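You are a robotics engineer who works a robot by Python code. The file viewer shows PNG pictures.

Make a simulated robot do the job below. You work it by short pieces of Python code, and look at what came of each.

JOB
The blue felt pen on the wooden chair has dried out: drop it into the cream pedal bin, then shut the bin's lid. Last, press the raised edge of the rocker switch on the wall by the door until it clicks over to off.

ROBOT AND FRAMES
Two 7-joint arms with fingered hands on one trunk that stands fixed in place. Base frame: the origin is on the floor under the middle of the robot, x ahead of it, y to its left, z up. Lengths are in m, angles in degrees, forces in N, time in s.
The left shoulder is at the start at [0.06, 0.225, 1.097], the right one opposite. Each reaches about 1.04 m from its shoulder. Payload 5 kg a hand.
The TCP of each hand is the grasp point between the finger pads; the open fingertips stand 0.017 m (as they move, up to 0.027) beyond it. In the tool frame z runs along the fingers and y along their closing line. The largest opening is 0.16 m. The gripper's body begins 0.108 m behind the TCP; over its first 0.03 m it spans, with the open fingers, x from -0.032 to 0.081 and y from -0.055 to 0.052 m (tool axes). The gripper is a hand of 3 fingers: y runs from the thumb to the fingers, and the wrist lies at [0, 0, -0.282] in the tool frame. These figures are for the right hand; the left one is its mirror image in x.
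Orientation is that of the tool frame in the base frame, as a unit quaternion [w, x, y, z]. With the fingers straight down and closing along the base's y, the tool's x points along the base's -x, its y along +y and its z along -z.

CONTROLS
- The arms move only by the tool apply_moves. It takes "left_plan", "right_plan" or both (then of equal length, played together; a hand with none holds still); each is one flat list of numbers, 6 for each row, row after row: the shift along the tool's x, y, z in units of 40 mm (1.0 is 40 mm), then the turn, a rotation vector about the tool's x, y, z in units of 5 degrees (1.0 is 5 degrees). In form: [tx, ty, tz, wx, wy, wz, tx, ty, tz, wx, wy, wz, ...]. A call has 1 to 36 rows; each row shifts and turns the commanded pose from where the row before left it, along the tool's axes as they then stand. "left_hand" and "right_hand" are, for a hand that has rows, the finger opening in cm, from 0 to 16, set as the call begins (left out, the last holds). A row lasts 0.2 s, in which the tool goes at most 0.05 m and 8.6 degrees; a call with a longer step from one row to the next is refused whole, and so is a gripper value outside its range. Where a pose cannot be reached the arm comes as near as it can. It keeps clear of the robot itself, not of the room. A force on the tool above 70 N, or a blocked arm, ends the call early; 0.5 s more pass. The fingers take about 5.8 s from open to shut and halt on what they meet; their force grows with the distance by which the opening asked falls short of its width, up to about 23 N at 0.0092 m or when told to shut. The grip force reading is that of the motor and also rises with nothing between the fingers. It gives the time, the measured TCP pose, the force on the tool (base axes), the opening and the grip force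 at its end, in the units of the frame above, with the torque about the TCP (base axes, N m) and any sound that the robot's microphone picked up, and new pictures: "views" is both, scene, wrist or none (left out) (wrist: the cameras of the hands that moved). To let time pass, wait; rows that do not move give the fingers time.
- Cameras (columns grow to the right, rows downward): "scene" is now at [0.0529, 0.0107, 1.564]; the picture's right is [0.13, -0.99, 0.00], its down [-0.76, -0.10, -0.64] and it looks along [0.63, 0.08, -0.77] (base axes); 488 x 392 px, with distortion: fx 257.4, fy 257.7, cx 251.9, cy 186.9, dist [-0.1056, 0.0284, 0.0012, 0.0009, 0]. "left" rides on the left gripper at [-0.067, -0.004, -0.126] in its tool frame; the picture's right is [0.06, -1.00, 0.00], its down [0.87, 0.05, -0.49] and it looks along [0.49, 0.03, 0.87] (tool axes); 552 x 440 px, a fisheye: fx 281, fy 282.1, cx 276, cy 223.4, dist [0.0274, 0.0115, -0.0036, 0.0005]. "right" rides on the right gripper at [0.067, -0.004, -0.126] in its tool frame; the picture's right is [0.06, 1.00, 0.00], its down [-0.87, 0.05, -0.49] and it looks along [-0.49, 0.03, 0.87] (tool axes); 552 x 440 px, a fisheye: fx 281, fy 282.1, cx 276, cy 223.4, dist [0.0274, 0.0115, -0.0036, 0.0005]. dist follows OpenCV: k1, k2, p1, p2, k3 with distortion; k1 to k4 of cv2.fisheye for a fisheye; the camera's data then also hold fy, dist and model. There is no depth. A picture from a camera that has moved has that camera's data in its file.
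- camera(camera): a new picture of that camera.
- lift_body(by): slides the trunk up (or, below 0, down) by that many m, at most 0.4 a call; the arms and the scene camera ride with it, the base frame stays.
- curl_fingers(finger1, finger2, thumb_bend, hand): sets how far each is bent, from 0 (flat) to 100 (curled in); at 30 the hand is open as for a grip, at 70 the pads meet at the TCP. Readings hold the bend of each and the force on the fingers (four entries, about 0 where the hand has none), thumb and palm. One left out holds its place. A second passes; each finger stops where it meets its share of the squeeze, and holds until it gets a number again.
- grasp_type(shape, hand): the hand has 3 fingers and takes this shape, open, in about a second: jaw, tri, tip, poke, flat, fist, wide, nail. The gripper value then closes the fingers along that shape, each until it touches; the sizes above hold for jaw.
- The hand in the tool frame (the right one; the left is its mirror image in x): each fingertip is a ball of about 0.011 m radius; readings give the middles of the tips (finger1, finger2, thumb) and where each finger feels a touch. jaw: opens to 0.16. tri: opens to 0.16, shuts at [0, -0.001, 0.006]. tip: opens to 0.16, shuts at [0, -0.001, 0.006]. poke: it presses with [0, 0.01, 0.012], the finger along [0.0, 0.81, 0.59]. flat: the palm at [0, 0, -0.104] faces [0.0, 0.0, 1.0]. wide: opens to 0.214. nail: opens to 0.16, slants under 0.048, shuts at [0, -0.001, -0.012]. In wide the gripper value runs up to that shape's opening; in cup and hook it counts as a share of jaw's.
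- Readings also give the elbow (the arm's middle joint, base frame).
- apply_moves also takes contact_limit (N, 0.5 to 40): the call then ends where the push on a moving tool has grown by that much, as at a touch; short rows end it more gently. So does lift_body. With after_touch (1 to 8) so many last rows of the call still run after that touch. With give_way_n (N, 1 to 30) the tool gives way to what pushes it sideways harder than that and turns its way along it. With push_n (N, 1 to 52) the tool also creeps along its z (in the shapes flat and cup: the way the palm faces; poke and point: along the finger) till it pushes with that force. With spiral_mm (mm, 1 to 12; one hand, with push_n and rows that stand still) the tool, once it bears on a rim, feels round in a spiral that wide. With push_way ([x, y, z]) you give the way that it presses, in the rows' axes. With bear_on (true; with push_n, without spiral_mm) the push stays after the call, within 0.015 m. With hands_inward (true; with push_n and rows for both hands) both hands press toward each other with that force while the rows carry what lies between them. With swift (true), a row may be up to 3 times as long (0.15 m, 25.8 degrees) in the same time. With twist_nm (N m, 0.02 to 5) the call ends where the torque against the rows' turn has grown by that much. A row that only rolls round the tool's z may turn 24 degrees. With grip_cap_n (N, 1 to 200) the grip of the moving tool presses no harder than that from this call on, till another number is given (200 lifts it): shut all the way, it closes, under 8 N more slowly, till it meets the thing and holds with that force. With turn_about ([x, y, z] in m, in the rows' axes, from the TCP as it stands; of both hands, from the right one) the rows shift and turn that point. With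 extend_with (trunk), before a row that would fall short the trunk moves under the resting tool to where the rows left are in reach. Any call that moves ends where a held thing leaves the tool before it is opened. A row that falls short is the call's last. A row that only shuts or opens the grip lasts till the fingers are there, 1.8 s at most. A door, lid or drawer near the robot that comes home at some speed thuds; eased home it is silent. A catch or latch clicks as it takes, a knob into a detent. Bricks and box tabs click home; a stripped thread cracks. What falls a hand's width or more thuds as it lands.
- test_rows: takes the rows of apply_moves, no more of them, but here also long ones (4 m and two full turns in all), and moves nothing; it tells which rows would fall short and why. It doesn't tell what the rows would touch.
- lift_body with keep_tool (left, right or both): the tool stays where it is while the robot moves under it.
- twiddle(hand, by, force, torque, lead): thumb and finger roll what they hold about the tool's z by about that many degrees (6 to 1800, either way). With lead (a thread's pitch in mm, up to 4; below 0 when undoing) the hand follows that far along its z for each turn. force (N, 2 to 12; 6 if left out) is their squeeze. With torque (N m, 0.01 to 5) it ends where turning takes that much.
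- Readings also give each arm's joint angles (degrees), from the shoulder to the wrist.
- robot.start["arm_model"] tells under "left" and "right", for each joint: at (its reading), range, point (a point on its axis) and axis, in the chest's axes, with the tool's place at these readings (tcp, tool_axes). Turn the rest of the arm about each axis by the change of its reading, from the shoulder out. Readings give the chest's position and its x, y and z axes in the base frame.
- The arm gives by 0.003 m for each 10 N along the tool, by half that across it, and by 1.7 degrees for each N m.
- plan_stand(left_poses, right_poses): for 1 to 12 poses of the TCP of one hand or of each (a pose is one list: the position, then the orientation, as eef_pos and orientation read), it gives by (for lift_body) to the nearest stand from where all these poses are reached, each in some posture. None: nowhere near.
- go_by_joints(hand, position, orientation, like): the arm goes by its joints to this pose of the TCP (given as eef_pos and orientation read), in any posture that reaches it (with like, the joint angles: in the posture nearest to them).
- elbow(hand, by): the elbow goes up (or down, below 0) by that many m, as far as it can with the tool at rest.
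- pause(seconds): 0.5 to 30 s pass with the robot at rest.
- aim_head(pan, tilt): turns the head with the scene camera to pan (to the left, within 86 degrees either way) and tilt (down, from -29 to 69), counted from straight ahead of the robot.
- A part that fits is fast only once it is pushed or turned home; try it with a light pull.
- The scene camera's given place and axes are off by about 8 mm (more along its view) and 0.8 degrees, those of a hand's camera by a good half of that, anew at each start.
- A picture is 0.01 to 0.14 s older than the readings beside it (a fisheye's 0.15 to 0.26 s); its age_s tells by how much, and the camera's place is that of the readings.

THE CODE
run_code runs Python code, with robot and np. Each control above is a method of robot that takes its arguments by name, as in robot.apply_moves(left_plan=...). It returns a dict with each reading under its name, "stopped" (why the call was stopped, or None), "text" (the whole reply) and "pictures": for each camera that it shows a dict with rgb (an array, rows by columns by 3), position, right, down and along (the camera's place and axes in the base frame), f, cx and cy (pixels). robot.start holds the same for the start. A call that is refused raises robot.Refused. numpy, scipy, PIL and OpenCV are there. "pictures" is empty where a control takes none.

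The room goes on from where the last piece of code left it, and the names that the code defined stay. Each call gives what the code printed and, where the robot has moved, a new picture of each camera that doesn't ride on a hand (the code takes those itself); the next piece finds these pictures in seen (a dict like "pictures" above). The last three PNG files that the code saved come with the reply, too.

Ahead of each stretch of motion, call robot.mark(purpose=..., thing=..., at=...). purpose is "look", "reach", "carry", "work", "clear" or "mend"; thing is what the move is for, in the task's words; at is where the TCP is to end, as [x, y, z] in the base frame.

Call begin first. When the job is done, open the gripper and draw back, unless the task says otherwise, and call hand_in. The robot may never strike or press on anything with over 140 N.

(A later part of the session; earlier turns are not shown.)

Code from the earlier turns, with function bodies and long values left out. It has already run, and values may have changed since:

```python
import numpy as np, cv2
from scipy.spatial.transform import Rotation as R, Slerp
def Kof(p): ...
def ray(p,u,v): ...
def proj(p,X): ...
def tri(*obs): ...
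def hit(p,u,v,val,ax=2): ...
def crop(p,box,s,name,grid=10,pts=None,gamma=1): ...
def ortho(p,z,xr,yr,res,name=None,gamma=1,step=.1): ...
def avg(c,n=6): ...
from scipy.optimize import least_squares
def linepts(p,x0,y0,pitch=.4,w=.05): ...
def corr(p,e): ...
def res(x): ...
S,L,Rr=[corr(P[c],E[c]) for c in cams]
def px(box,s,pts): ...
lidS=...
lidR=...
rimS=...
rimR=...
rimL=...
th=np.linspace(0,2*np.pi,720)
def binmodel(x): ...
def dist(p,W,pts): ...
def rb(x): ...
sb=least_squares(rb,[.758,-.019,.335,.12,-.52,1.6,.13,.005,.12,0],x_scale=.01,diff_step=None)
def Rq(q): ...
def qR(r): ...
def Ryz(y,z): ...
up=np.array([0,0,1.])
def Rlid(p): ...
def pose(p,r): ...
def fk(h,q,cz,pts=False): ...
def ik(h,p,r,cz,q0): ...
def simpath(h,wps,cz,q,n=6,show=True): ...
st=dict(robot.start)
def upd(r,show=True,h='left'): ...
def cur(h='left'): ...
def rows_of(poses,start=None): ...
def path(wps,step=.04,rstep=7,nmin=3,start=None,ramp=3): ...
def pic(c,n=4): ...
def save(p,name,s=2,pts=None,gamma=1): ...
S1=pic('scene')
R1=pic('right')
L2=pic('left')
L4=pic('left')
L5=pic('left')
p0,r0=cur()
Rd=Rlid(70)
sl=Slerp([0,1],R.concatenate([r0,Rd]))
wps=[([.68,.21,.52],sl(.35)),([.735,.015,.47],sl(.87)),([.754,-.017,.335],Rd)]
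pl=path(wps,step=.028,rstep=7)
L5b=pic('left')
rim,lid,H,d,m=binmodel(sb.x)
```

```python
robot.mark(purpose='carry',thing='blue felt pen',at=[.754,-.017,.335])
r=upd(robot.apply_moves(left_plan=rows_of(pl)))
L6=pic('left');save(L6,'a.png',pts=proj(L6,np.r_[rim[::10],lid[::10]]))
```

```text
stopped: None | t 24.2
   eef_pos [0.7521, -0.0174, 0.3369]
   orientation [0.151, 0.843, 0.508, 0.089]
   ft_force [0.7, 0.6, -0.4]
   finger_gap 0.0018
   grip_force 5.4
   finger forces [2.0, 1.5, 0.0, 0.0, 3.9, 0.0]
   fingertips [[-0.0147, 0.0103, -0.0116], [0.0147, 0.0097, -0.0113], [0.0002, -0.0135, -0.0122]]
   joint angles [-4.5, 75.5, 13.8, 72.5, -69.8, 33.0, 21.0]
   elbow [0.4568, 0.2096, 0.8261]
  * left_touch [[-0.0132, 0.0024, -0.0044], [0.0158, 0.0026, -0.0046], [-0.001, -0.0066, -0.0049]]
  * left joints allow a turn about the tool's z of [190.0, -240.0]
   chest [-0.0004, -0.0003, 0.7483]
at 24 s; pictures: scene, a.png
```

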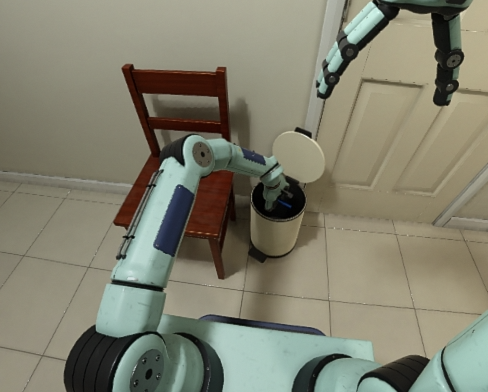

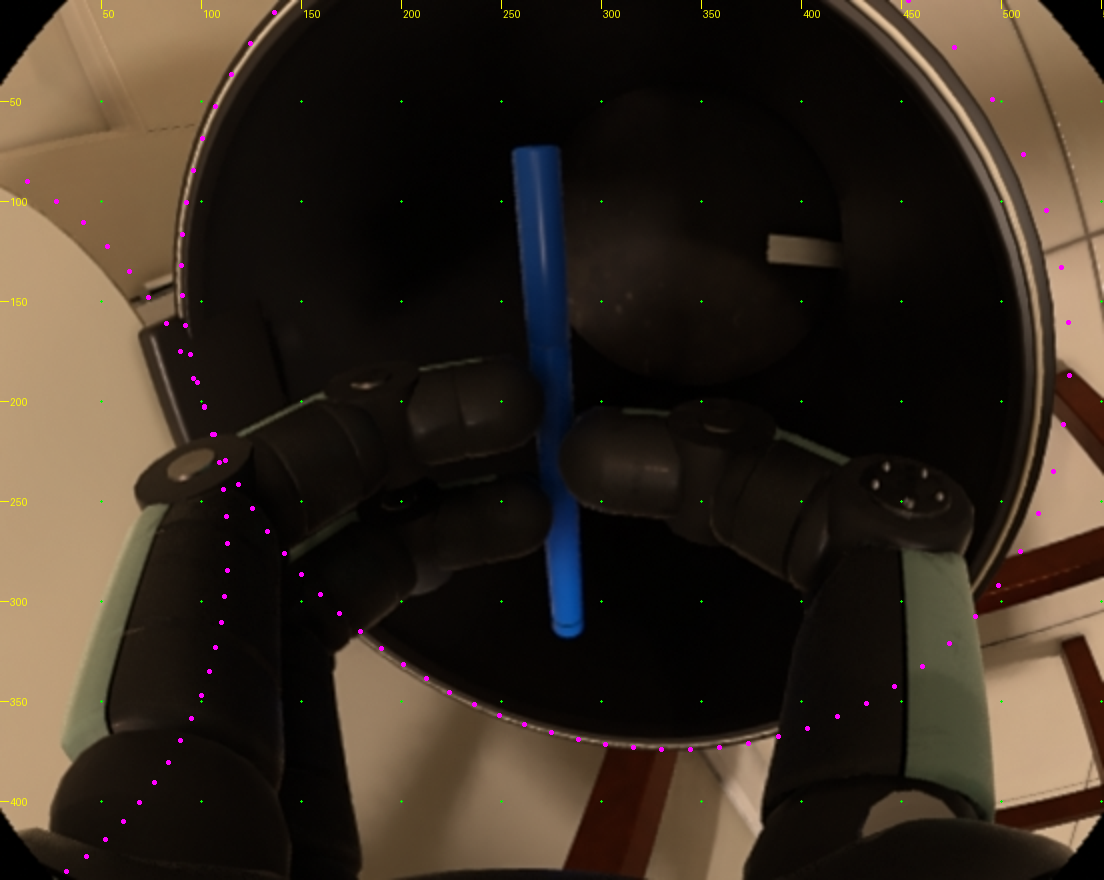

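```python
robot.mark(purpose='clear',thing='blue felt pen',at=[.752,-.017,.337])
r=upd(robot.apply_moves(left_plan=[0]*6,left_hand=4.5));print([l for l in r['text'].split('\n') if 'sound' in l or 'heard' in l or 'bend' in l])
L7=pic('left');save(L7,'a.png',gamma=.6)
R7=pic('right',8);crop(R7,(230,180,340,320),7,'b.png')
```

```text
stopped: None | t 25.7
   eef_pos [0.7518, -0.0173, 0.3366]
   orientation [0.151, 0.843, 0.509, 0.089]
   ft_force [-0.5, 0.0, 0.0]
   finger_gap 0.047
   grip_force 0.1
   finger forces [0.1, 0.1, 0.0, 0.1, 0.0, 0.0]
   fingertips [[-0.0145, 0.0315, -0.012], [0.0148, 0.0329, -0.0123], [-0.0001, -0.035, -0.0126]]
   joint angles [-4.5, 75.5, 13.7, 72.6, -69.8, 32.9, 21.1]
   elbow [0.4524, 0.2108, 0.8217]
  * left_mean force [-0.04, 0.16, -0.04]
  * right_mean force [0.15, 0.11, 0.05]
  * left joints allow a turn about the tool's z of [190.0, -240.0]
  * heard thud
   chest [-0.0004, -0.0003, 0.7483]
['left_bend: [63.0, 63.0, 46.0]', 'right_bend: [30.0, 30.0, 30.0]', 'heard: thud']
at 26 s; pictures: scene, a.png, b.png
```

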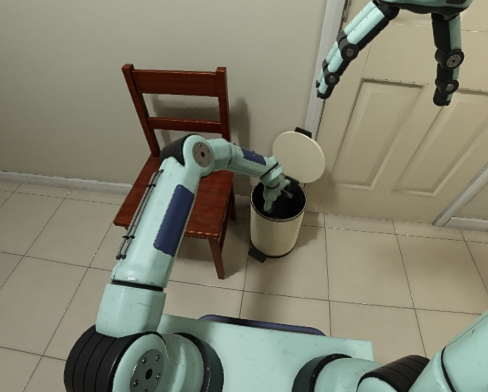

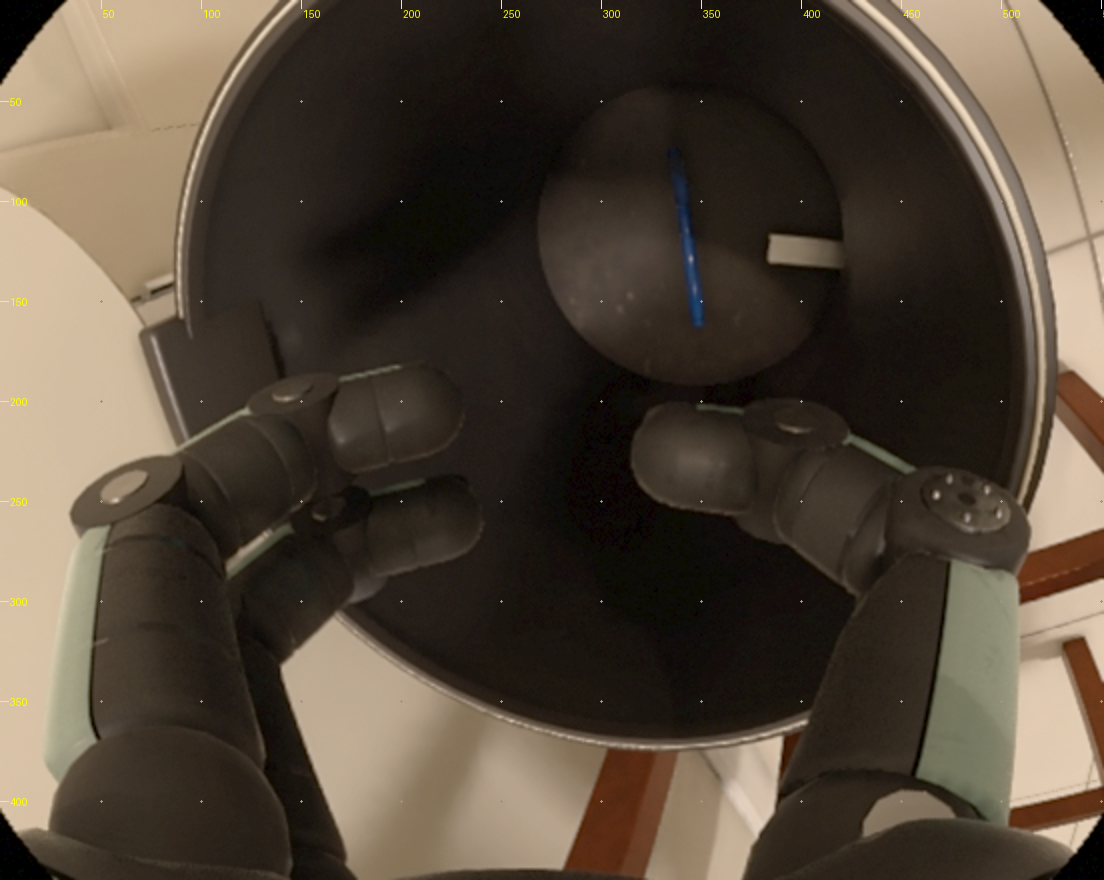

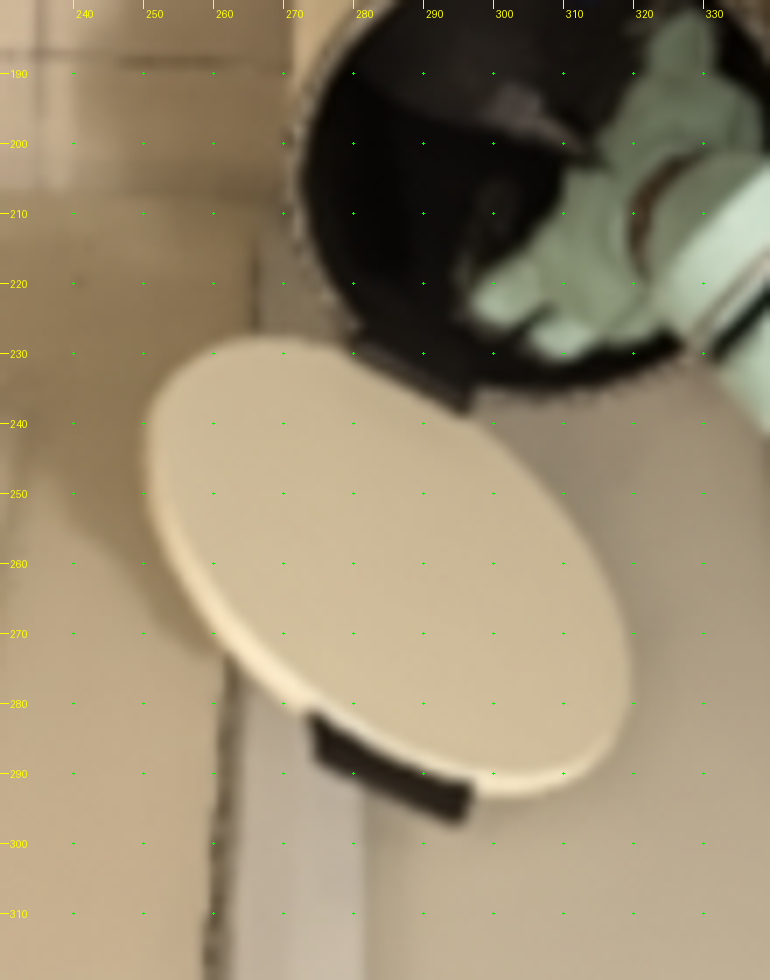

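```python
lidS1=px((240,115),9,[(290,300),(305,235),(345,188),(400,155),(460,141),(690,238),(735,300),(762,380),(764,470),(735,550),(680,595),(600,611),(395,525),(335,445),(298,365)])
lidR1=px((240,160),7,[(72,600),(88,535),(135,490),(200,476),(260,484),(420,565),(490,635),(540,720),(561,810),(550,875),(505,922),(440,938),(200,830),(140,765),(92,685)])
rimS1=px((240,115),9,[(92,750),(120,840),(200,918),(280,952),(370,965),(470,945),(550,890),(602,770),(330,560),(220,577),(130,645)])
rimR1=px((240,160),7,[(490,63),(590,80),(680,145),(735,270),(715,400),(630,505),(500,540),(218,320),(255,195),(350,100)])
rimL7=px((0,0),2,[(290,0),(232,62),(192,150),(175,250),(335,620),(450,693),(560,735),(660,750),(770,738),(1030,487),(1056,370),(1048,265),(1010,150),(950,60),(880,0)])
lidL7=px((0,0),2,[(0,187),(60,225),(110,272),(140,315)])
def binmodel2(x):
    cx,cy,h,r,yaw,ang,bn,bz,rl,tk=x
    n=np.array([np.cos(yaw),np.sin(yaw),0]);a=np.array([-n[1],n[0],0])
    C=np.array([cx,cy,h]);rim=C+r*(np.outer(np.cos(th),n)+np.outer(np.sin(th),a))
    B=C+n*bn+up*bz; d=-n*np.cos(ang)+up*np.sin(ang); m=n*np.sin(ang)+up*np.cos(ang)
    lid=B+d*rl+rl*(np.outer(np.cos(th),d)+np.outer(np.sin(th),a))
    return rim,lid,lid+m*tk,B,d,m
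def hd(p,W,pts):
    uv=proj(p,W).astype(np.float32);hull=cv2.convexHull(uv*16)
    return [cv2.pointPolygonTest(hull,(q[0]*16,q[1]*16),True)/16 for q in pts]
def rb2(x):
    rim,l1,l2,*_=binmodel2(x);ll=np.r_[l1,l2]
    return np.r_[hd(S,rim,rimS),hd(Rr,rim,rimR),hd(L,rim,rimL),hd(S1,rim,rimS1),hd(R1,rim,rimR1),np.array(hd(L7,rim,rimL7))/3,hd(S,ll,lidS),hd(Rr,ll,lidR),hd(S1,ll,lidS1),hd(R1,ll,lidR1),np.array(dist(L7,l1[200:520],lidL7))/3,(x[9]-.012)/.002]
x0=np.array([.758,-.018,.342,.122,-.483,1.68,.12,.01,.122,.012])
sb2=least_squares(lambda z:rb2(x0+z-1),np.ones(10),diff_step=2e-4);xb=x0+sb2.x-1
print(xb,np.degrees(xb[4:6]),np.std(sb2.fun))
rim,l1,l2,B,d,m=binmodel2(xb);print(B,l1[0],l2[0],l2[:,0].max())
print('tab top L',tri((S,286.7,184.8),(Rr,290.5,230),(S1,296,126.5),(R1,295.3,297.5)))
print('tab top R',tri((S,298.3,190.5),(Rr,275.2,222),(S1,311,131.8),(R1,274.5,288.2)))
save(L7,'a.png',pts=proj(L7,np.r_[rim[::10],l1[::10]]))
crop(S1,(285,190,345,240),16,'b.png',gamma=.7)
crop(S1,(420,190,488,240),14,'c.png',gamma=.7)
```

```text
[ 0.7603 -0.0189  0.3427  0.124  -0.496   1.6579  0.1179  0.0103  0.1241
  0.0119] [-28.4191  94.9878] 0.532455325302764
[ 0.864  -0.075   0.3529] [ 0.883  -0.0853  0.6001] [ 0.8934 -0.0909  0.5991] 0.9436918589049635
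tab top L (array([ 0.9025, -0.0599,  0.6175]), [0.0003, 0.0008, 0.0009, 0.0015])
tab top R (array([ 0.8709, -0.1179,  0.6202]), [0.0013, 0.0016, 0.0007, 0.0005])
at 26 s; pictures: a.png, b.png, c.png
```

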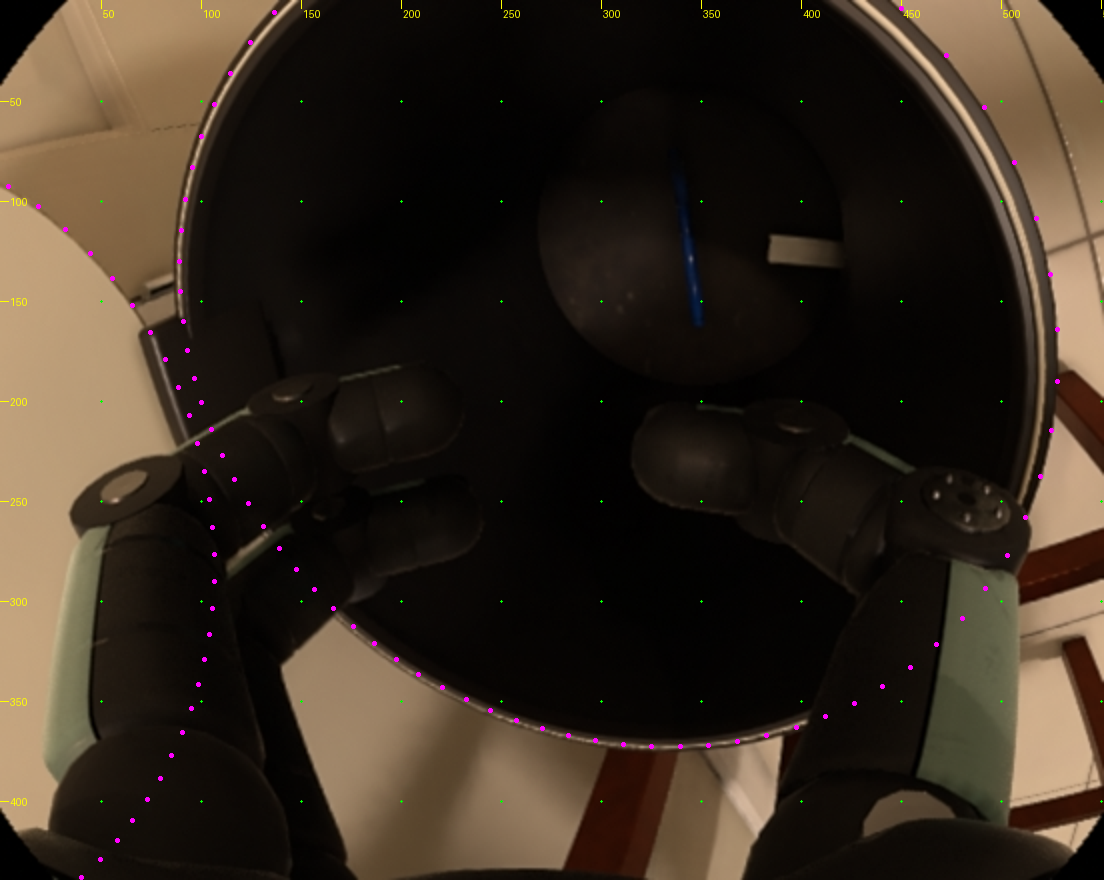

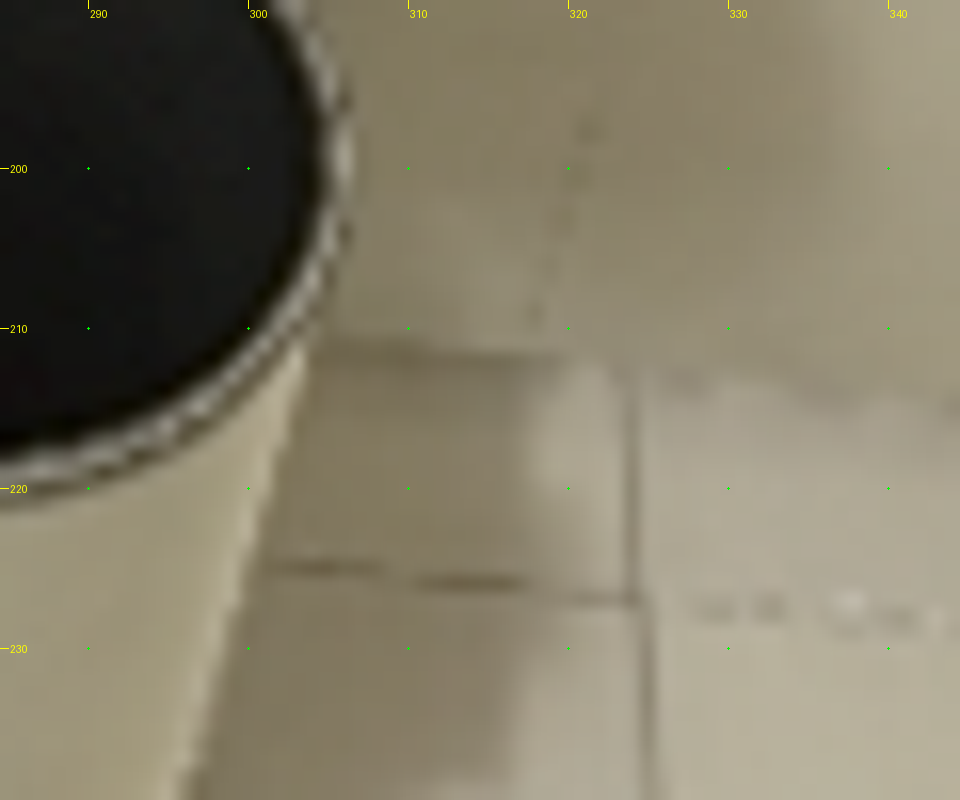

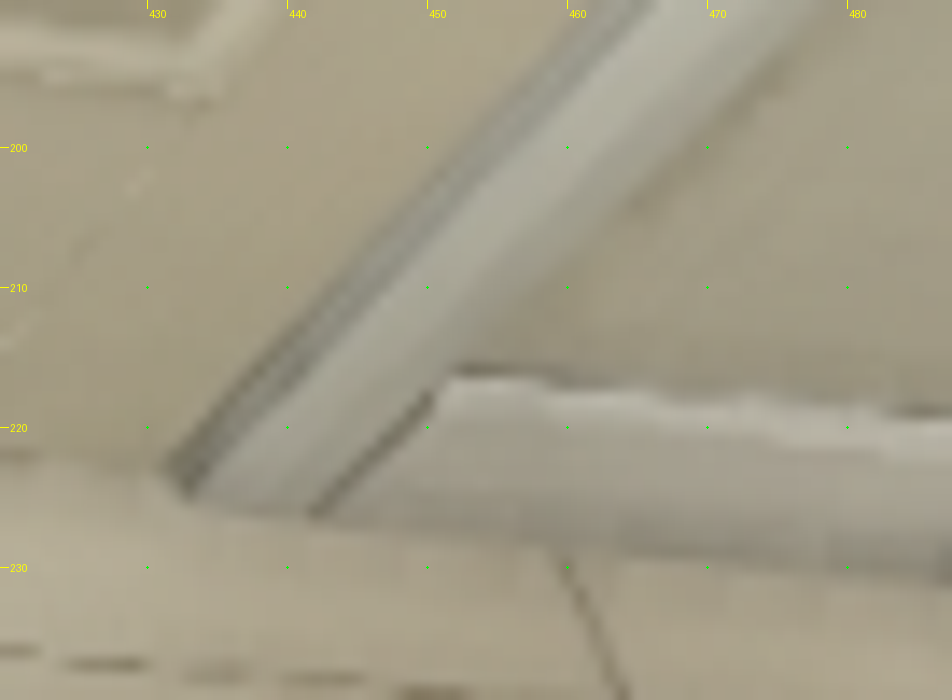

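```python
print('frame foot',hit(S1,433,225,0),hit(S1,441.5,226.5,0),'skirt',hit(S1,459,228.5,0),'door',hit(S1,431,222.7,0),hit(S1,324,212.3,0))
print('frame edges at x=.935',hit(S1,304,125,.935,0),hit(S1,318,128,.935,0),hit(R1,281.5,310,.935,0),hit(R1,262,310,.935,0))
yaw=xb[4]; nb=np.array([np.cos(yaw),np.sin(yaw),0]); ab=np.array([-nb[1],nb[0],0])
tab=np.array([.8867,-.0889,.619])
p,r=cur()
def intool(pc,u,v,xval,p=p,r=r):
    o,dd=ray(pc,u,v);o=r.inv().apply(o-p);dd=r.inv().apply(dd);return o+dd*(xval-o[0])/dd[0]
print('f tip',intool(L7,207,204,-.015),'dip',intool(L7,146,196,-.026),'pip',intool(L7,61,243,-.028))
print('t tip',intool(L7,339,227,0),'dip',intool(L7,398,211,-.011),'pip',intool(L7,483,249,-.013))
pre=tab-ab*.012-nb*.04+up*.04
pl=path([([.765,-.025,.52],Rlid(60)),(pre,Rlid(52))],step=.035)
print(pre,len(pl),robot.test_rows(left_plan=rows_of(pl+[(tab-ab*.012+nb*.008-up*.04,Rlid(52))]))['text'])
for pp,rr in pl:
    W=pp+rr.apply([[0,.033,-.012],[0,.075,-.045],[0,-.035,-.012]]);print(((W-B)@m).round(3),W[:,2].round(3))
```

```text
frame foot [ 0.9431 -0.948   0.    ] [ 0.9383 -0.998   0.    ] skirt [ 0.9361 -1.1039  0.    ] door [ 0.9583 -0.9407  0.    ] [ 0.9571 -0.3048  0.    ]
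frame edges at x=.935 [ 0.935  -0.0938  0.6041] [ 0.935  -0.152   0.5956] [ 0.935  -0.095   0.6378] [ 0.935  -0.148   0.6416]
f tip [-0.015   0.0275 -0.0149] dip [-0.026   0.0487 -0.0267] pip [-0.028   0.0645 -0.0628]
t tip [ 0.     -0.0298 -0.0151] dip [-0.011  -0.0535 -0.0233] pip [-0.013  -0.0736 -0.057 ]
[ 0.8458 -0.0804  0.659 ] 13 every row is in reach
left fingertips at the last pose, as now bent (base frame): [[0.899, -0.127, 0.607], [0.914, -0.101, 0.608], [0.859, -0.088, 0.567]]
[-0.101 -0.077 -0.162] [0.37  0.416 0.346]
[-0.103 -0.08  -0.163] [0.392 0.439 0.367]
[-0.105 -0.083 -0.164] [0.426 0.473 0.399]
[-0.106 -0.086 -0.165] [0.459 0.507 0.43 ]
[-0.106 -0.088 -0.164] [0.492 0.54  0.461]
[-0.106 -0.089 -0.162] [0.525 0.574 0.492]
[-0.104 -0.089 -0.159] [0.558 0.607 0.523]
[-0.096 -0.082 -0.15 ] [0.588 0.639 0.552]
[-0.082 -0.07  -0.135] [0.617 0.667 0.579]
[-0.064 -0.054 -0.116] [0.642 0.693 0.603]
[-0.045 -0.035 -0.096] [0.666 0.718 0.626]
[-0.031 -0.022 -0.081] [0.681 0.733 0.64 ]
[-0.024 -0.016 -0.074] [0.689 0.741 0.647]
at 26 s; pictures: scene
```

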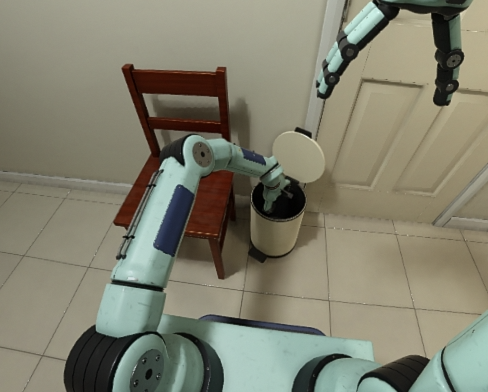

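```python
pre=tab-ab*.013-nb*.014+up*.004
pl=path([([.765,-.027,.50],Rlid(61)),(pre-nb*.055-up*.008,Rlid(54)),(pre,Rlid(52))],step=.035)
ok=True
for pp,rr in pl:
    W=pp+rr.apply([[0,.033,-.012],[0,-.035,-.012]]);print(((W-tab)@nb).round(3),(W[:,2]-tab[2]).round(3))
t=robot.test_rows(left_plan=rows_of(pl))['text'];print(t)
if 'every row' in t:
    robot.mark(purpose='reach',thing="bin's lid",at=[float(v) for v in tab-ab*.013+nb*.002-up*.039])
    upd(robot.apply_moves(left_plan=rows_of(pl)))
    L8=pic('left');save(L8,'a.png',pts=proj(L8,np.r_[rim[::10],l1[::10],l2[::10],[tab+ab*.033,tab-ab*.033]]),gamma=.8)
    R8=pic('right',8);crop(R8,(230,210,360,340),7,'b.png')
```

```text
[-0.126 -0.19 ] [-0.249 -0.273]
[-0.126 -0.189] [-0.226 -0.252]
[-0.124 -0.187] [-0.193 -0.22 ]
[-0.122 -0.183] [-0.16  -0.189]
[-0.118 -0.179] [-0.127 -0.158]
[-0.114 -0.173] [-0.094 -0.127]
[-0.106 -0.165] [-0.062 -0.097]
[-0.095 -0.152] [-0.031 -0.067]
[-0.079 -0.136] [-0.003 -0.04 ]
[-0.057 -0.113] [ 0.021 -0.018]
[-0.027 -0.082] [ 0.031 -0.01 ]
[-0.006 -0.06 ] [ 0.033 -0.008]
[ 0.005 -0.049] [ 0.034 -0.008]
every row is in reach
left fingertips at the last pose, as now bent (base frame): [[0.879, -0.118, 0.652], [0.894, -0.092, 0.652], [0.839, -0.079, 0.612]]
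stopped: None | t 28.8
   eef_pos [0.8697, -0.0967, 0.6238]
   orientation [0.276, 0.814, 0.483, 0.167]
   ft_force [0.7, -0.6, -0.6]
   finger_gap 0.0473
   grip_force 0.1
   finger forces [0.1, 0.0, 0.1, 0.0, 0.0, 0.0]
   fingertips [[-0.0147, 0.0329, -0.0118], [0.0148, 0.0329, -0.0123], [0.0006, -0.0338, -0.0133]]
   joint angles [-11.6, 65.7, 23.7, 54.2, -63.5, 45.6, 4.1]
   elbow [0.429, 0.1837, 0.903]
  * left joints allow a turn about the tool's z of [180.0, -230.0]
   chest [-0.0005, -0.0003, 0.7481]
at 29 s; pictures: scene, a.png, b.png
```

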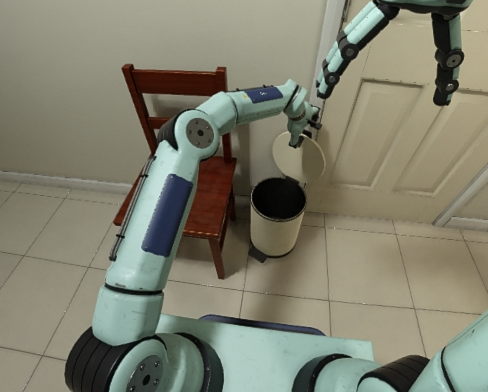

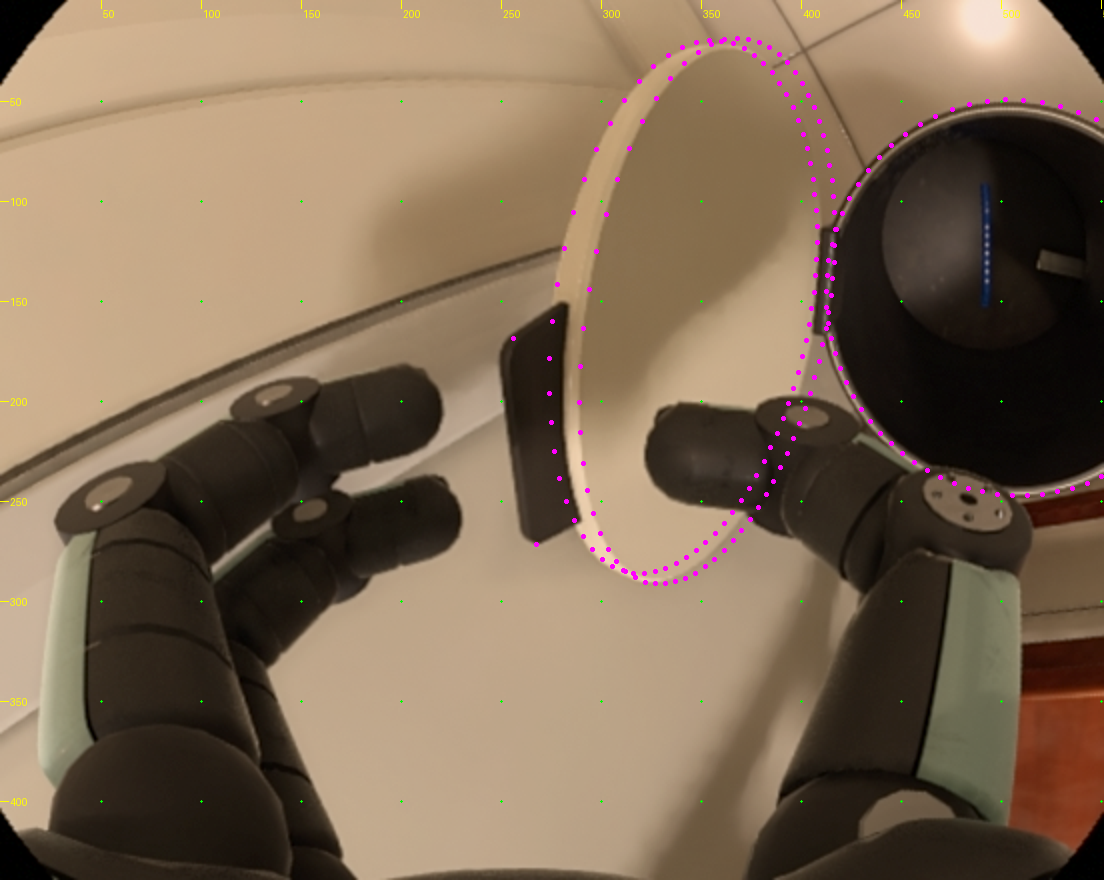

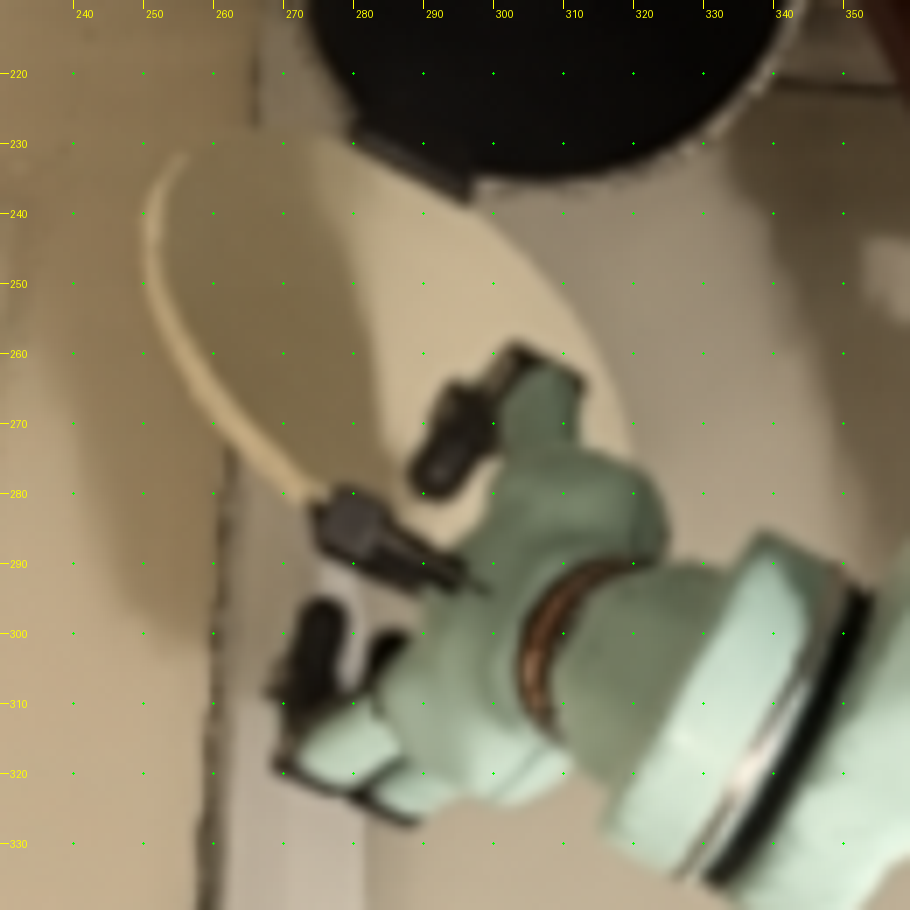

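```python
C=np.array(xb[:3]);Hh=C+nb*.125;Hh[2]=.351
Mt=np.array([0,-.0005,-.0125])
def arc(phi,s,p,a):
    f=np.radians(phi);r=Rlid(p);M=Hh+s*(-nb*np.cos(f)+up*np.sin(f))+ab*a
    return M-r.apply(Mt),r
F=tab+nb*.019-ab*.012;F[2]=.608
hook=(F-Rlid(52).apply([0,.033,-.012]),Rlid(52));M=hook[0]+hook[1].apply(Mt)-Hh
phi0=np.degrees(np.arctan2(M[2],-M@nb));s0=np.hypot(M[2],M@nb);print(hook[0],phi0,s0)
for pe in [52,45,35]:
    ph=np.linspace(phi0,-1,17)[1:]
    A=[arc(f,np.interp(f,[0,20,phi0],[.243,.238,s0]),np.interp(f,[0,phi0],[pe,52]),np.interp(f,[0,phi0],[-.012,-.012])) for f in ph]
    print(pe,robot.test_rows(left_plan=rows_of([hook]+A))['text'])
    simpath('left',[(f'{f:.0f}',*w) for f,w in zip(ph,A)][1::2],.748,np.array(st['left_joint angles']),n=2)
```

```text
[ 0.8813 -0.0996  0.5782] 92.84847312059902 0.23706224768310116
52 every row is in reach
left fingertips at the last pose, as now bent (base frame): [[0.668, 0.001, 0.366], [0.682, 0.027, 0.365], [0.628, 0.039, 0.325]]
81 [ -9.  62.  19.  69. -67.  33.  18.] 0.0 elbow [0.42 0.21 0.92] wrist [0.69 0.01 0.8 ]
69 [-10.  55.  14.  83. -70.  24.  31.] 0.0 elbow [0.4  0.23 0.96] wrist [0.65 0.03 0.79]
58 [-15.  51.   3.  94. -77.  13.  49.] 0.0 elbow [0.39 0.22 0.99] wrist [0.61 0.05 0.76]
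46 [  -9.   51.    9.  102. -113.   17.   80.] 0.0 elbow [0.39 0.25 0.98] wrist [0.57 0.07 0.73]
34 [   0.   53.   18.  108. -133.   25.   90.] 0.0 elbow [0.4  0.29 0.95] wrist [0.55 0.08 0.7 ]
22 [   6.   57.   21.  111. -146.   32.   94.] 0.0 elbow [0.42 0.31 0.91] wrist [0.53 0.09 0.65]
11 [  10.   63.   23.  112. -156.   37.   97.] 0.0 elbow [0.43 0.32 0.87] wrist [0.51 0.1  0.61]
-1 [  13.   69.   22.  110. -164.   40.   98.] 0.0 elbow [0.44 0.33 0.83] wrist [0.51 0.11 0.56]
45 every row is in reach
left fingertips at the last pose, as now bent (base frame): [[0.665, 0.002, 0.369], [0.679, 0.028, 0.369], [0.63, 0.038, 0.322]]
81 [ -9.  61.  19.  70. -67.  31.  20.] 0.0 elbow [0.42 0.21 0.92] wrist [0.68 0.01 0.8 ]
69 [-11.  55.  11.  85. -72.  20.  37.] 0.0 elbow [0.4  0.22 0.96] wrist [0.64 0.03 0.78]
58 [ -12.   51.    6.   96. -100.   13.   70.] 0.0 elbow [0.39 0.23 0.98] wrist [0.6  0.05 0.76]
46 [  -1.   52.   19.  105. -130.   24.   87.] 0.0 elbow [0.4  0.28 0.96] wrist [0.56 0.07 0.72]
34 [   7.   55.   25.  111. -147.   32.   94.] 0.0 elbow [0.41 0.32 0.93] wrist [0.53 0.09 0.68]
22 [  12.   60.   27.  114. -160.   39.   97.] 0.0 elbow [0.42 0.34 0.89] wrist [0.51 0.1  0.64]
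11 [  34.   79.   49.  115. -164.   58.   63.] 0.4 elbow [0.41 0.43 0.73] wrist [0.49 0.11 0.59]
-1 [  39.   87.   51.  111. -164.   57.   55.] 10.0 elbow [0.39 0.44 0.66] wrist [0.5  0.12 0.55]
35 every row is in reach
left fingertips at the last pose, as now bent (base frame): [[0.661, 0.004, 0.373], [0.675, 0.03, 0.373], [0.634, 0.036, 0.318]]
81 [-10.  61.  18.  72. -68.  29.  23.] 0.0 elbow [0.42 0.21 0.93] wrist [0.68 0.01 0.79]
69 [-15.  54.   4.  87. -75.  13.  46.] 0.0 elbow [0.39 0.21 0.97] wrist [0.63 0.04 0.77]
58 [  -3.   52.   19.   99. -124.   22.   82.] 0.0 elbow [0.4  0.27 0.96] wrist [0.59 0.06 0.74]
46 [   7.   55.   28.  108. -147.   32.   93.] 0.0 elbow [0.41 0.32 0.93] wrist [0.55 0.08 0.71]
34 [  14.   59.   31.  114. -163.   41.   97.] 0.0 elbow [0.41 0.35 0.89] wrist [0.51 0.1  0.66]
22 [  38.   81.   57.  116. -164.   59.   57.] 7.6 elbow [0.4  0.45 0.71] wrist [0.5  0.12 0.62]
11 [  48.   93.   63.  114. -164.   58.   41.] 20.5 elbow [0.35 0.47 0.62] wrist [0.5  0.14 0.58]
-1 [  62.  115.   71.  111. -164.   56.   13.] 27.0 elbow [0.26 0.44 0.48] wrist [0.49 0.17 0.51]
at 29 s; pictures: scene
```

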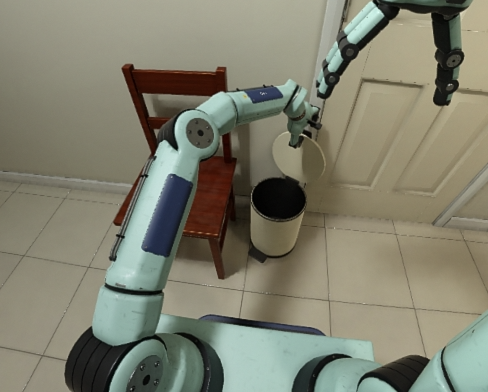

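```python
def arc(phi,s,p,a,lean=0):
    f=np.radians(phi);mm=nb*np.sin(f)+up*np.cos(f)
    r=R.from_rotvec(mm*np.radians(lean))*Rlid(p);M=Hh+s*(-nb*np.cos(f)+up*np.sin(f))+ab*a
    return M-r.apply(Mt),r
for ln in [0,15,-15]:
    ph=np.linspace(phi0,-1,17)[1:]
    A=[arc(f,np.interp(f,[0,20,phi0],[.242,.238,s0]),np.interp(f,[0,30,70,phi0],[53,58,60,52]),-.012,np.interp(f,[0,60,phi0],[ln,ln,0])) for f in ph]
    print(ln,robot.test_rows(left_plan=rows_of([hook]+A))['text'])
    simpath('left',[(f'{f:.0f}',*w) for f,w in zip(ph,A)][1::2],.748,np.array(st['left_joint angles']),n=2)
```

```text
0 every row is in reach
left fingertips at the last pose, as now bent (base frame): [[0.669, 0.0, 0.365], [0.683, 0.026, 0.365], [0.628, 0.039, 0.326]]
81 [ -9.  64.  22.  64. -64.  42.  10.] 0.0 elbow [0.43 0.2  0.91] wrist [ 0.7  -0.    0.81]
69 [ -8.  59.  20.  74. -65.  41.  13.] 0.0 elbow [0.42 0.22 0.94] wrist [0.67 0.01 0.81]
58 [ -8.  54.  16.  87. -68.  31.  25.] 0.0 elbow [0.4  0.24 0.96] wrist [0.63 0.04 0.78]
46 [-10.  51.   9.  96. -75.  21.  40.] 0.0 elbow [0.39 0.24 0.98] wrist [0.6  0.06 0.75]
34 [ -11.   52.    4.  103. -100.   15.   70.] 0.0 elbow [0.39 0.23 0.98] wrist [0.57 0.07 0.71]
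22 [   0.   56.   16.  108. -130.   25.   87.] 0.0 elbow [0.41 0.28 0.93] wrist [0.54 0.09 0.67]
11 [   8.   62.   21.  110. -148.   33.   93.] 0.0 elbow [0.43 0.31 0.88] wrist [0.52 0.1  0.62]
-1 [  13.   69.   22.  109. -161.   39.   96.] 0.0 elbow [0.44 0.33 0.83] wrist [0.51 0.1  0.56]
15 every row is in reach
left fingertips at the last pose, as now bent (base frame): [[0.675, 0.005, 0.365], [0.682, 0.035, 0.365], [0.626, 0.032, 0.326]]
81 [-13.  63.  17.  65. -69.  42.  15.] 0.0 elbow [0.42 0.18 0.92] wrist [ 0.69 -0.02  0.81]
69 [-18.  59.  10.  75. -74.  42.  26.] 0.0 elbow [0.4  0.18 0.95] wrist [ 0.65 -0.03  0.8 ]
58 [-23.  55.   3.  88. -83.  37.  47.] 0.0 elbow [0.38 0.16 0.98] wrist [ 0.6  -0.03  0.78]
46 [-24.  54.  -1.  97. -93.  32.  66.] 0.0 elbow [0.38 0.17 0.99] wrist [ 0.57 -0.01  0.75]
34 [ -22.   54.   -1.  104. -110.   30.   86.] 0.0 elbow [0.38 0.17 0.98] wrist [0.54 0.01 0.71]
22 [ -15.   57.    4.  108. -130.   35.  103.] 0.0 elbow [0.4  0.2  0.96] wrist [0.52 0.03 0.66]
11 [  -8.   62.    8.  111. -147.   41.  113.] 0.0 elbow [0.43 0.22 0.92] wrist [0.5  0.05 0.61]
-1 [  -2.   68.   10.  110. -159.   45.  119.] 0.0 elbow [0.45 0.24 0.87] wrist [0.49 0.06 0.56]
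-15 every row is in reach
left fingertips at the last pose, as now bent (base frame): [[0.661, -0.004, 0.365], [0.682, 0.018, 0.365], [0.632, 0.044, 0.325]]
81 [ -6.  65.  27.  63. -60.  43.   4.] 0.0 elbow [0.43 0.22 0.9 ] wrist [0.71 0.02 0.81]
69 [  1.  62.  31.  71. -57.  44.  -1.] 0.0 elbow [0.43 0.27 0.9 ] wrist [0.7  0.06 0.8 ]
58 [  8.  59.  34.  81. -56.  37.  -3.] 0.0 elbow [0.42 0.31 0.91] wrist [0.67 0.1  0.78]
46 [ 10.  57.  31.  91. -58.  28.   2.] 0.0 elbow [0.41 0.33 0.92] wrist [0.63 0.11 0.75]
34 [  9.  55.  25.  98. -61.  18.   9.] 0.0 elbow [0.41 0.33 0.92] wrist [0.6  0.12 0.71]
22 [  0.  55.   9. 103. -60.   1.  18.] 0.0 elbow [0.41 0.29 0.94] wrist [0.58 0.13 0.66]
11 [-11.  59.  -8. 106. -44. -17.  15.] 0.0 elbow [0.42 0.23 0.93] wrist [0.55 0.14 0.61]
-1 [-15.  66. -15. 106. -32. -28.  11.] 0.0 elbow [0.43 0.19 0.9 ] wrist [0.53 0.14 0.56]
at 29 s; pictures: scene
```

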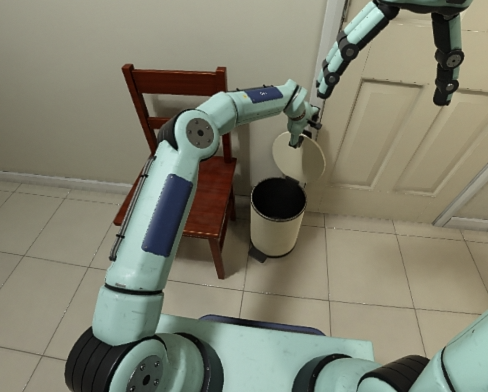

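```python
robot.mark(purpose='reach',thing="bin's lid",at=[float(v) for v in hook[0]])
pl=path([(hook[0]+up*.024-nb*.002,hook[1]),hook],step=.008)
r=upd(robot.apply_moves(left_plan=rows_of(pl),contact_limit=3))
L9=pic('left');save(L9,'a.png',gamma=.8)
p,rr=cur();W=p+rr.apply(st['left_fingertips'])-tab;print(W@nb,W@ab,W[:,2])
```

```text
stopped: None | t 31.4
   eef_pos [0.8833, -0.0988, 0.577]
   orientation [0.279, 0.811, 0.486, 0.166]
   ft_force [0.1, -0.2, -0.2]
   finger_gap 0.0473
   grip_force 0.0
   finger forces [0.0, 0.1, 0.0, 0.0, 0.0, 0.1]
   fingertips [[-0.0147, 0.0329, -0.0118], [0.0148, 0.0329, -0.0123], [0.0006, -0.0338, -0.0133]]
   joint angles [-10.9, 70.4, 22.7, 51.6, -63.2, 42.0, 5.1]
   elbow [0.4417, 0.1771, 0.8752]
  * left joints allow a turn about the tool's z of [180.0, -230.0]
   chest [-0.0004, -0.0003, 0.7481]
[ 0.0205  0.0201 -0.0331] [-0.0249  0.0046 -0.0099] [-0.0124 -0.0121 -0.0523]
at 31 s; pictures: scene, a.png
```

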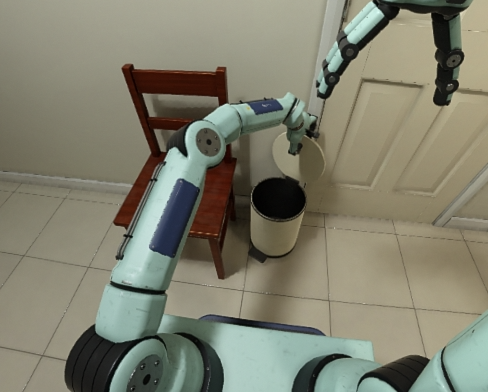

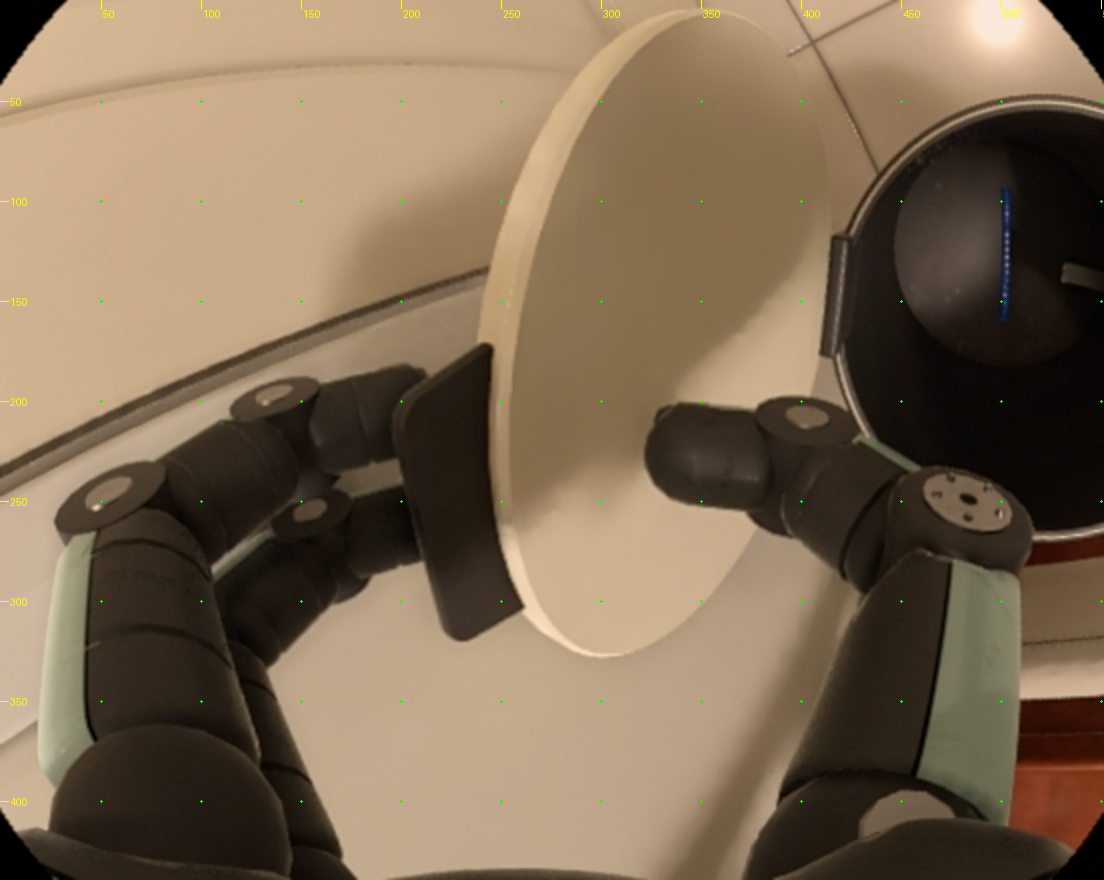

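```python
def arcf(f): return arc(f,np.interp(f,[0,20,phi0],[.242,.238,s0]),np.interp(f,[0,30,70,phi0],[52,57,58,52]),np.interp(f,[0,phi0],[-.007,-.011]),np.interp(f,[0,55,phi0],[15,15,0]))
robot.mark(purpose='work',thing="bin's lid",at=[float(v) for v in arcf(0)[0]])
r=upd(robot.apply_moves(left_plan=rows_of([arcf(f) for f in np.linspace(phi0,76,7)[1:]]),contact_limit=6))
L10=pic('left');save(L10,'a.png',gamma=.8,pts=proj(L10,rim[::10]))
```

```text
stopped: None | t 34.7
   eef_pos [0.8208, -0.0634, 0.5706]
   orientation [0.221, 0.823, 0.484, 0.199]
   ft_force [0.1, 0.0, -0.3]
   finger_gap 0.0473
   grip_force 0.0
   finger forces [0.1, 0.1, 0.1, 0.0, 0.1, 0.1]
   fingertips [[-0.0147, 0.0329, -0.0118], [0.0148, 0.0329, -0.0123], [0.0006, -0.0338, -0.0133]]
   joint angles [-13.8, 59.7, 14.3, 72.5, -71.6, 38.1, 22.3]
   elbow [0.413, 0.1933, 0.9426]
  * left joints allow a turn about the tool's z of [190.0, -240.0]
   chest [0.0001, -0.0005, 0.7479]
at 35 s; pictures: scene, a.png
```

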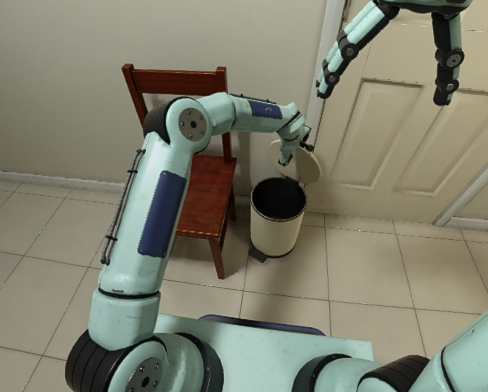

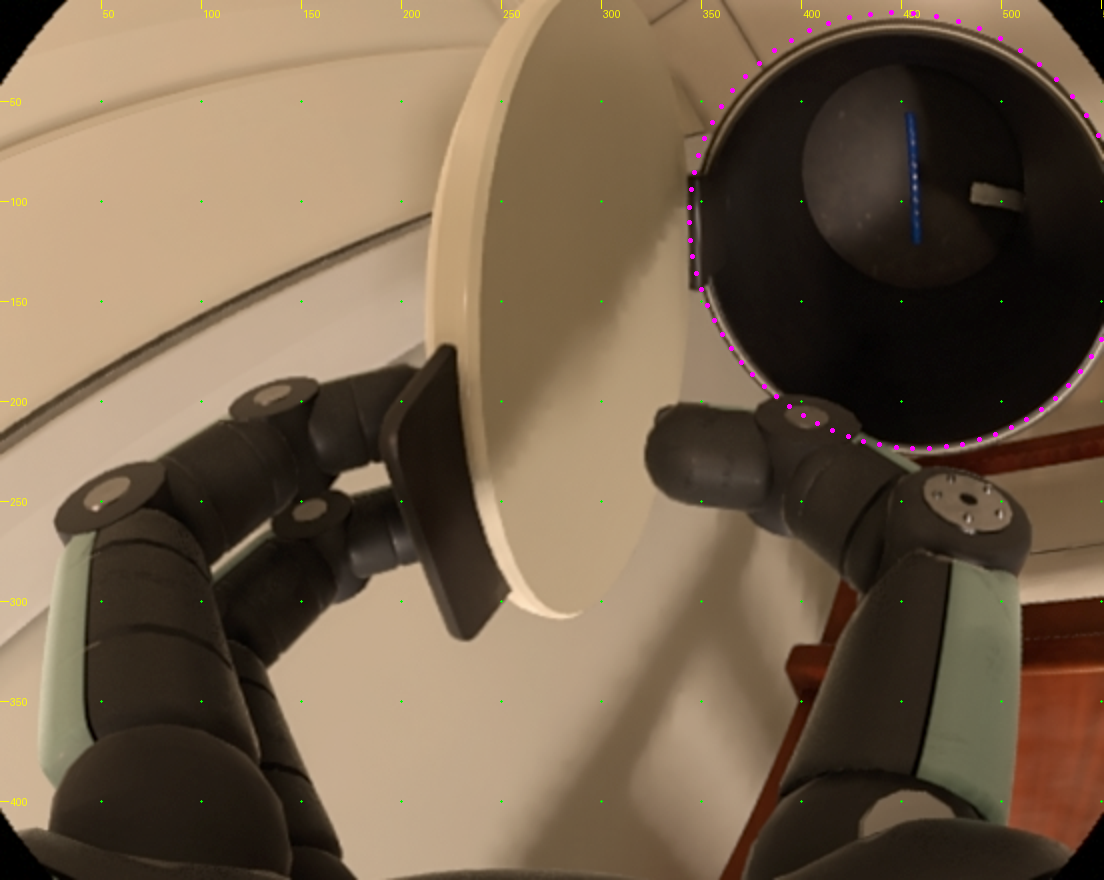

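```python
w=np.minimum(1,np.minimum(np.arange(1,18),np.arange(17,0,-1))/3);fs=76-(76-13)*np.cumsum(w)/w.sum()
r=upd(robot.apply_moves(left_plan=rows_of([arcf(f) for f in fs])))
L11=pic('left');save(L11,'a.png',gamma=.8,pts=proj(L11,rim[::10]))
p,rr=cur();W=p+rr.apply(st['left_fingertips'])-Hh;print(-W@nb,W@ab,W[:,2])
```

```text
stopped: None | t 38.6
   eef_pos [0.6686, 0.0265, 0.3964]
   orientation [0.227, 0.752, 0.581, 0.213]
   ft_force [0.0, 0.4, 0.3]
   finger_gap 0.0466
   grip_force 4.7
   finger forces [3.2, 0.0, 0.0, 0.1, 3.7, 0.1]
   fingertips [[-0.0147, 0.0329, -0.0118], [0.0149, 0.0312, -0.0135], [0.0001, -0.0357, -0.0122]]
   joint angles [-11.3, 60.1, 4.6, 111.3, -147.1, 38.6, 116.7]
   elbow [0.4196, 0.2158, 0.9291]
  * left_touch [[-0.021, 0.0269, -0.0007], None, [-0.0008, -0.0279, -0.0185]]
  * left joints allow a turn about the tool's z of [330.0, -120.0]
   chest [0.0001, -0.0005, 0.748]
[0.2041 0.214  0.2623] [-0.0145  0.0135 -0.0122] [0.0735 0.0755 0.0342]
at 39 s; pictures: scene, a.png
```

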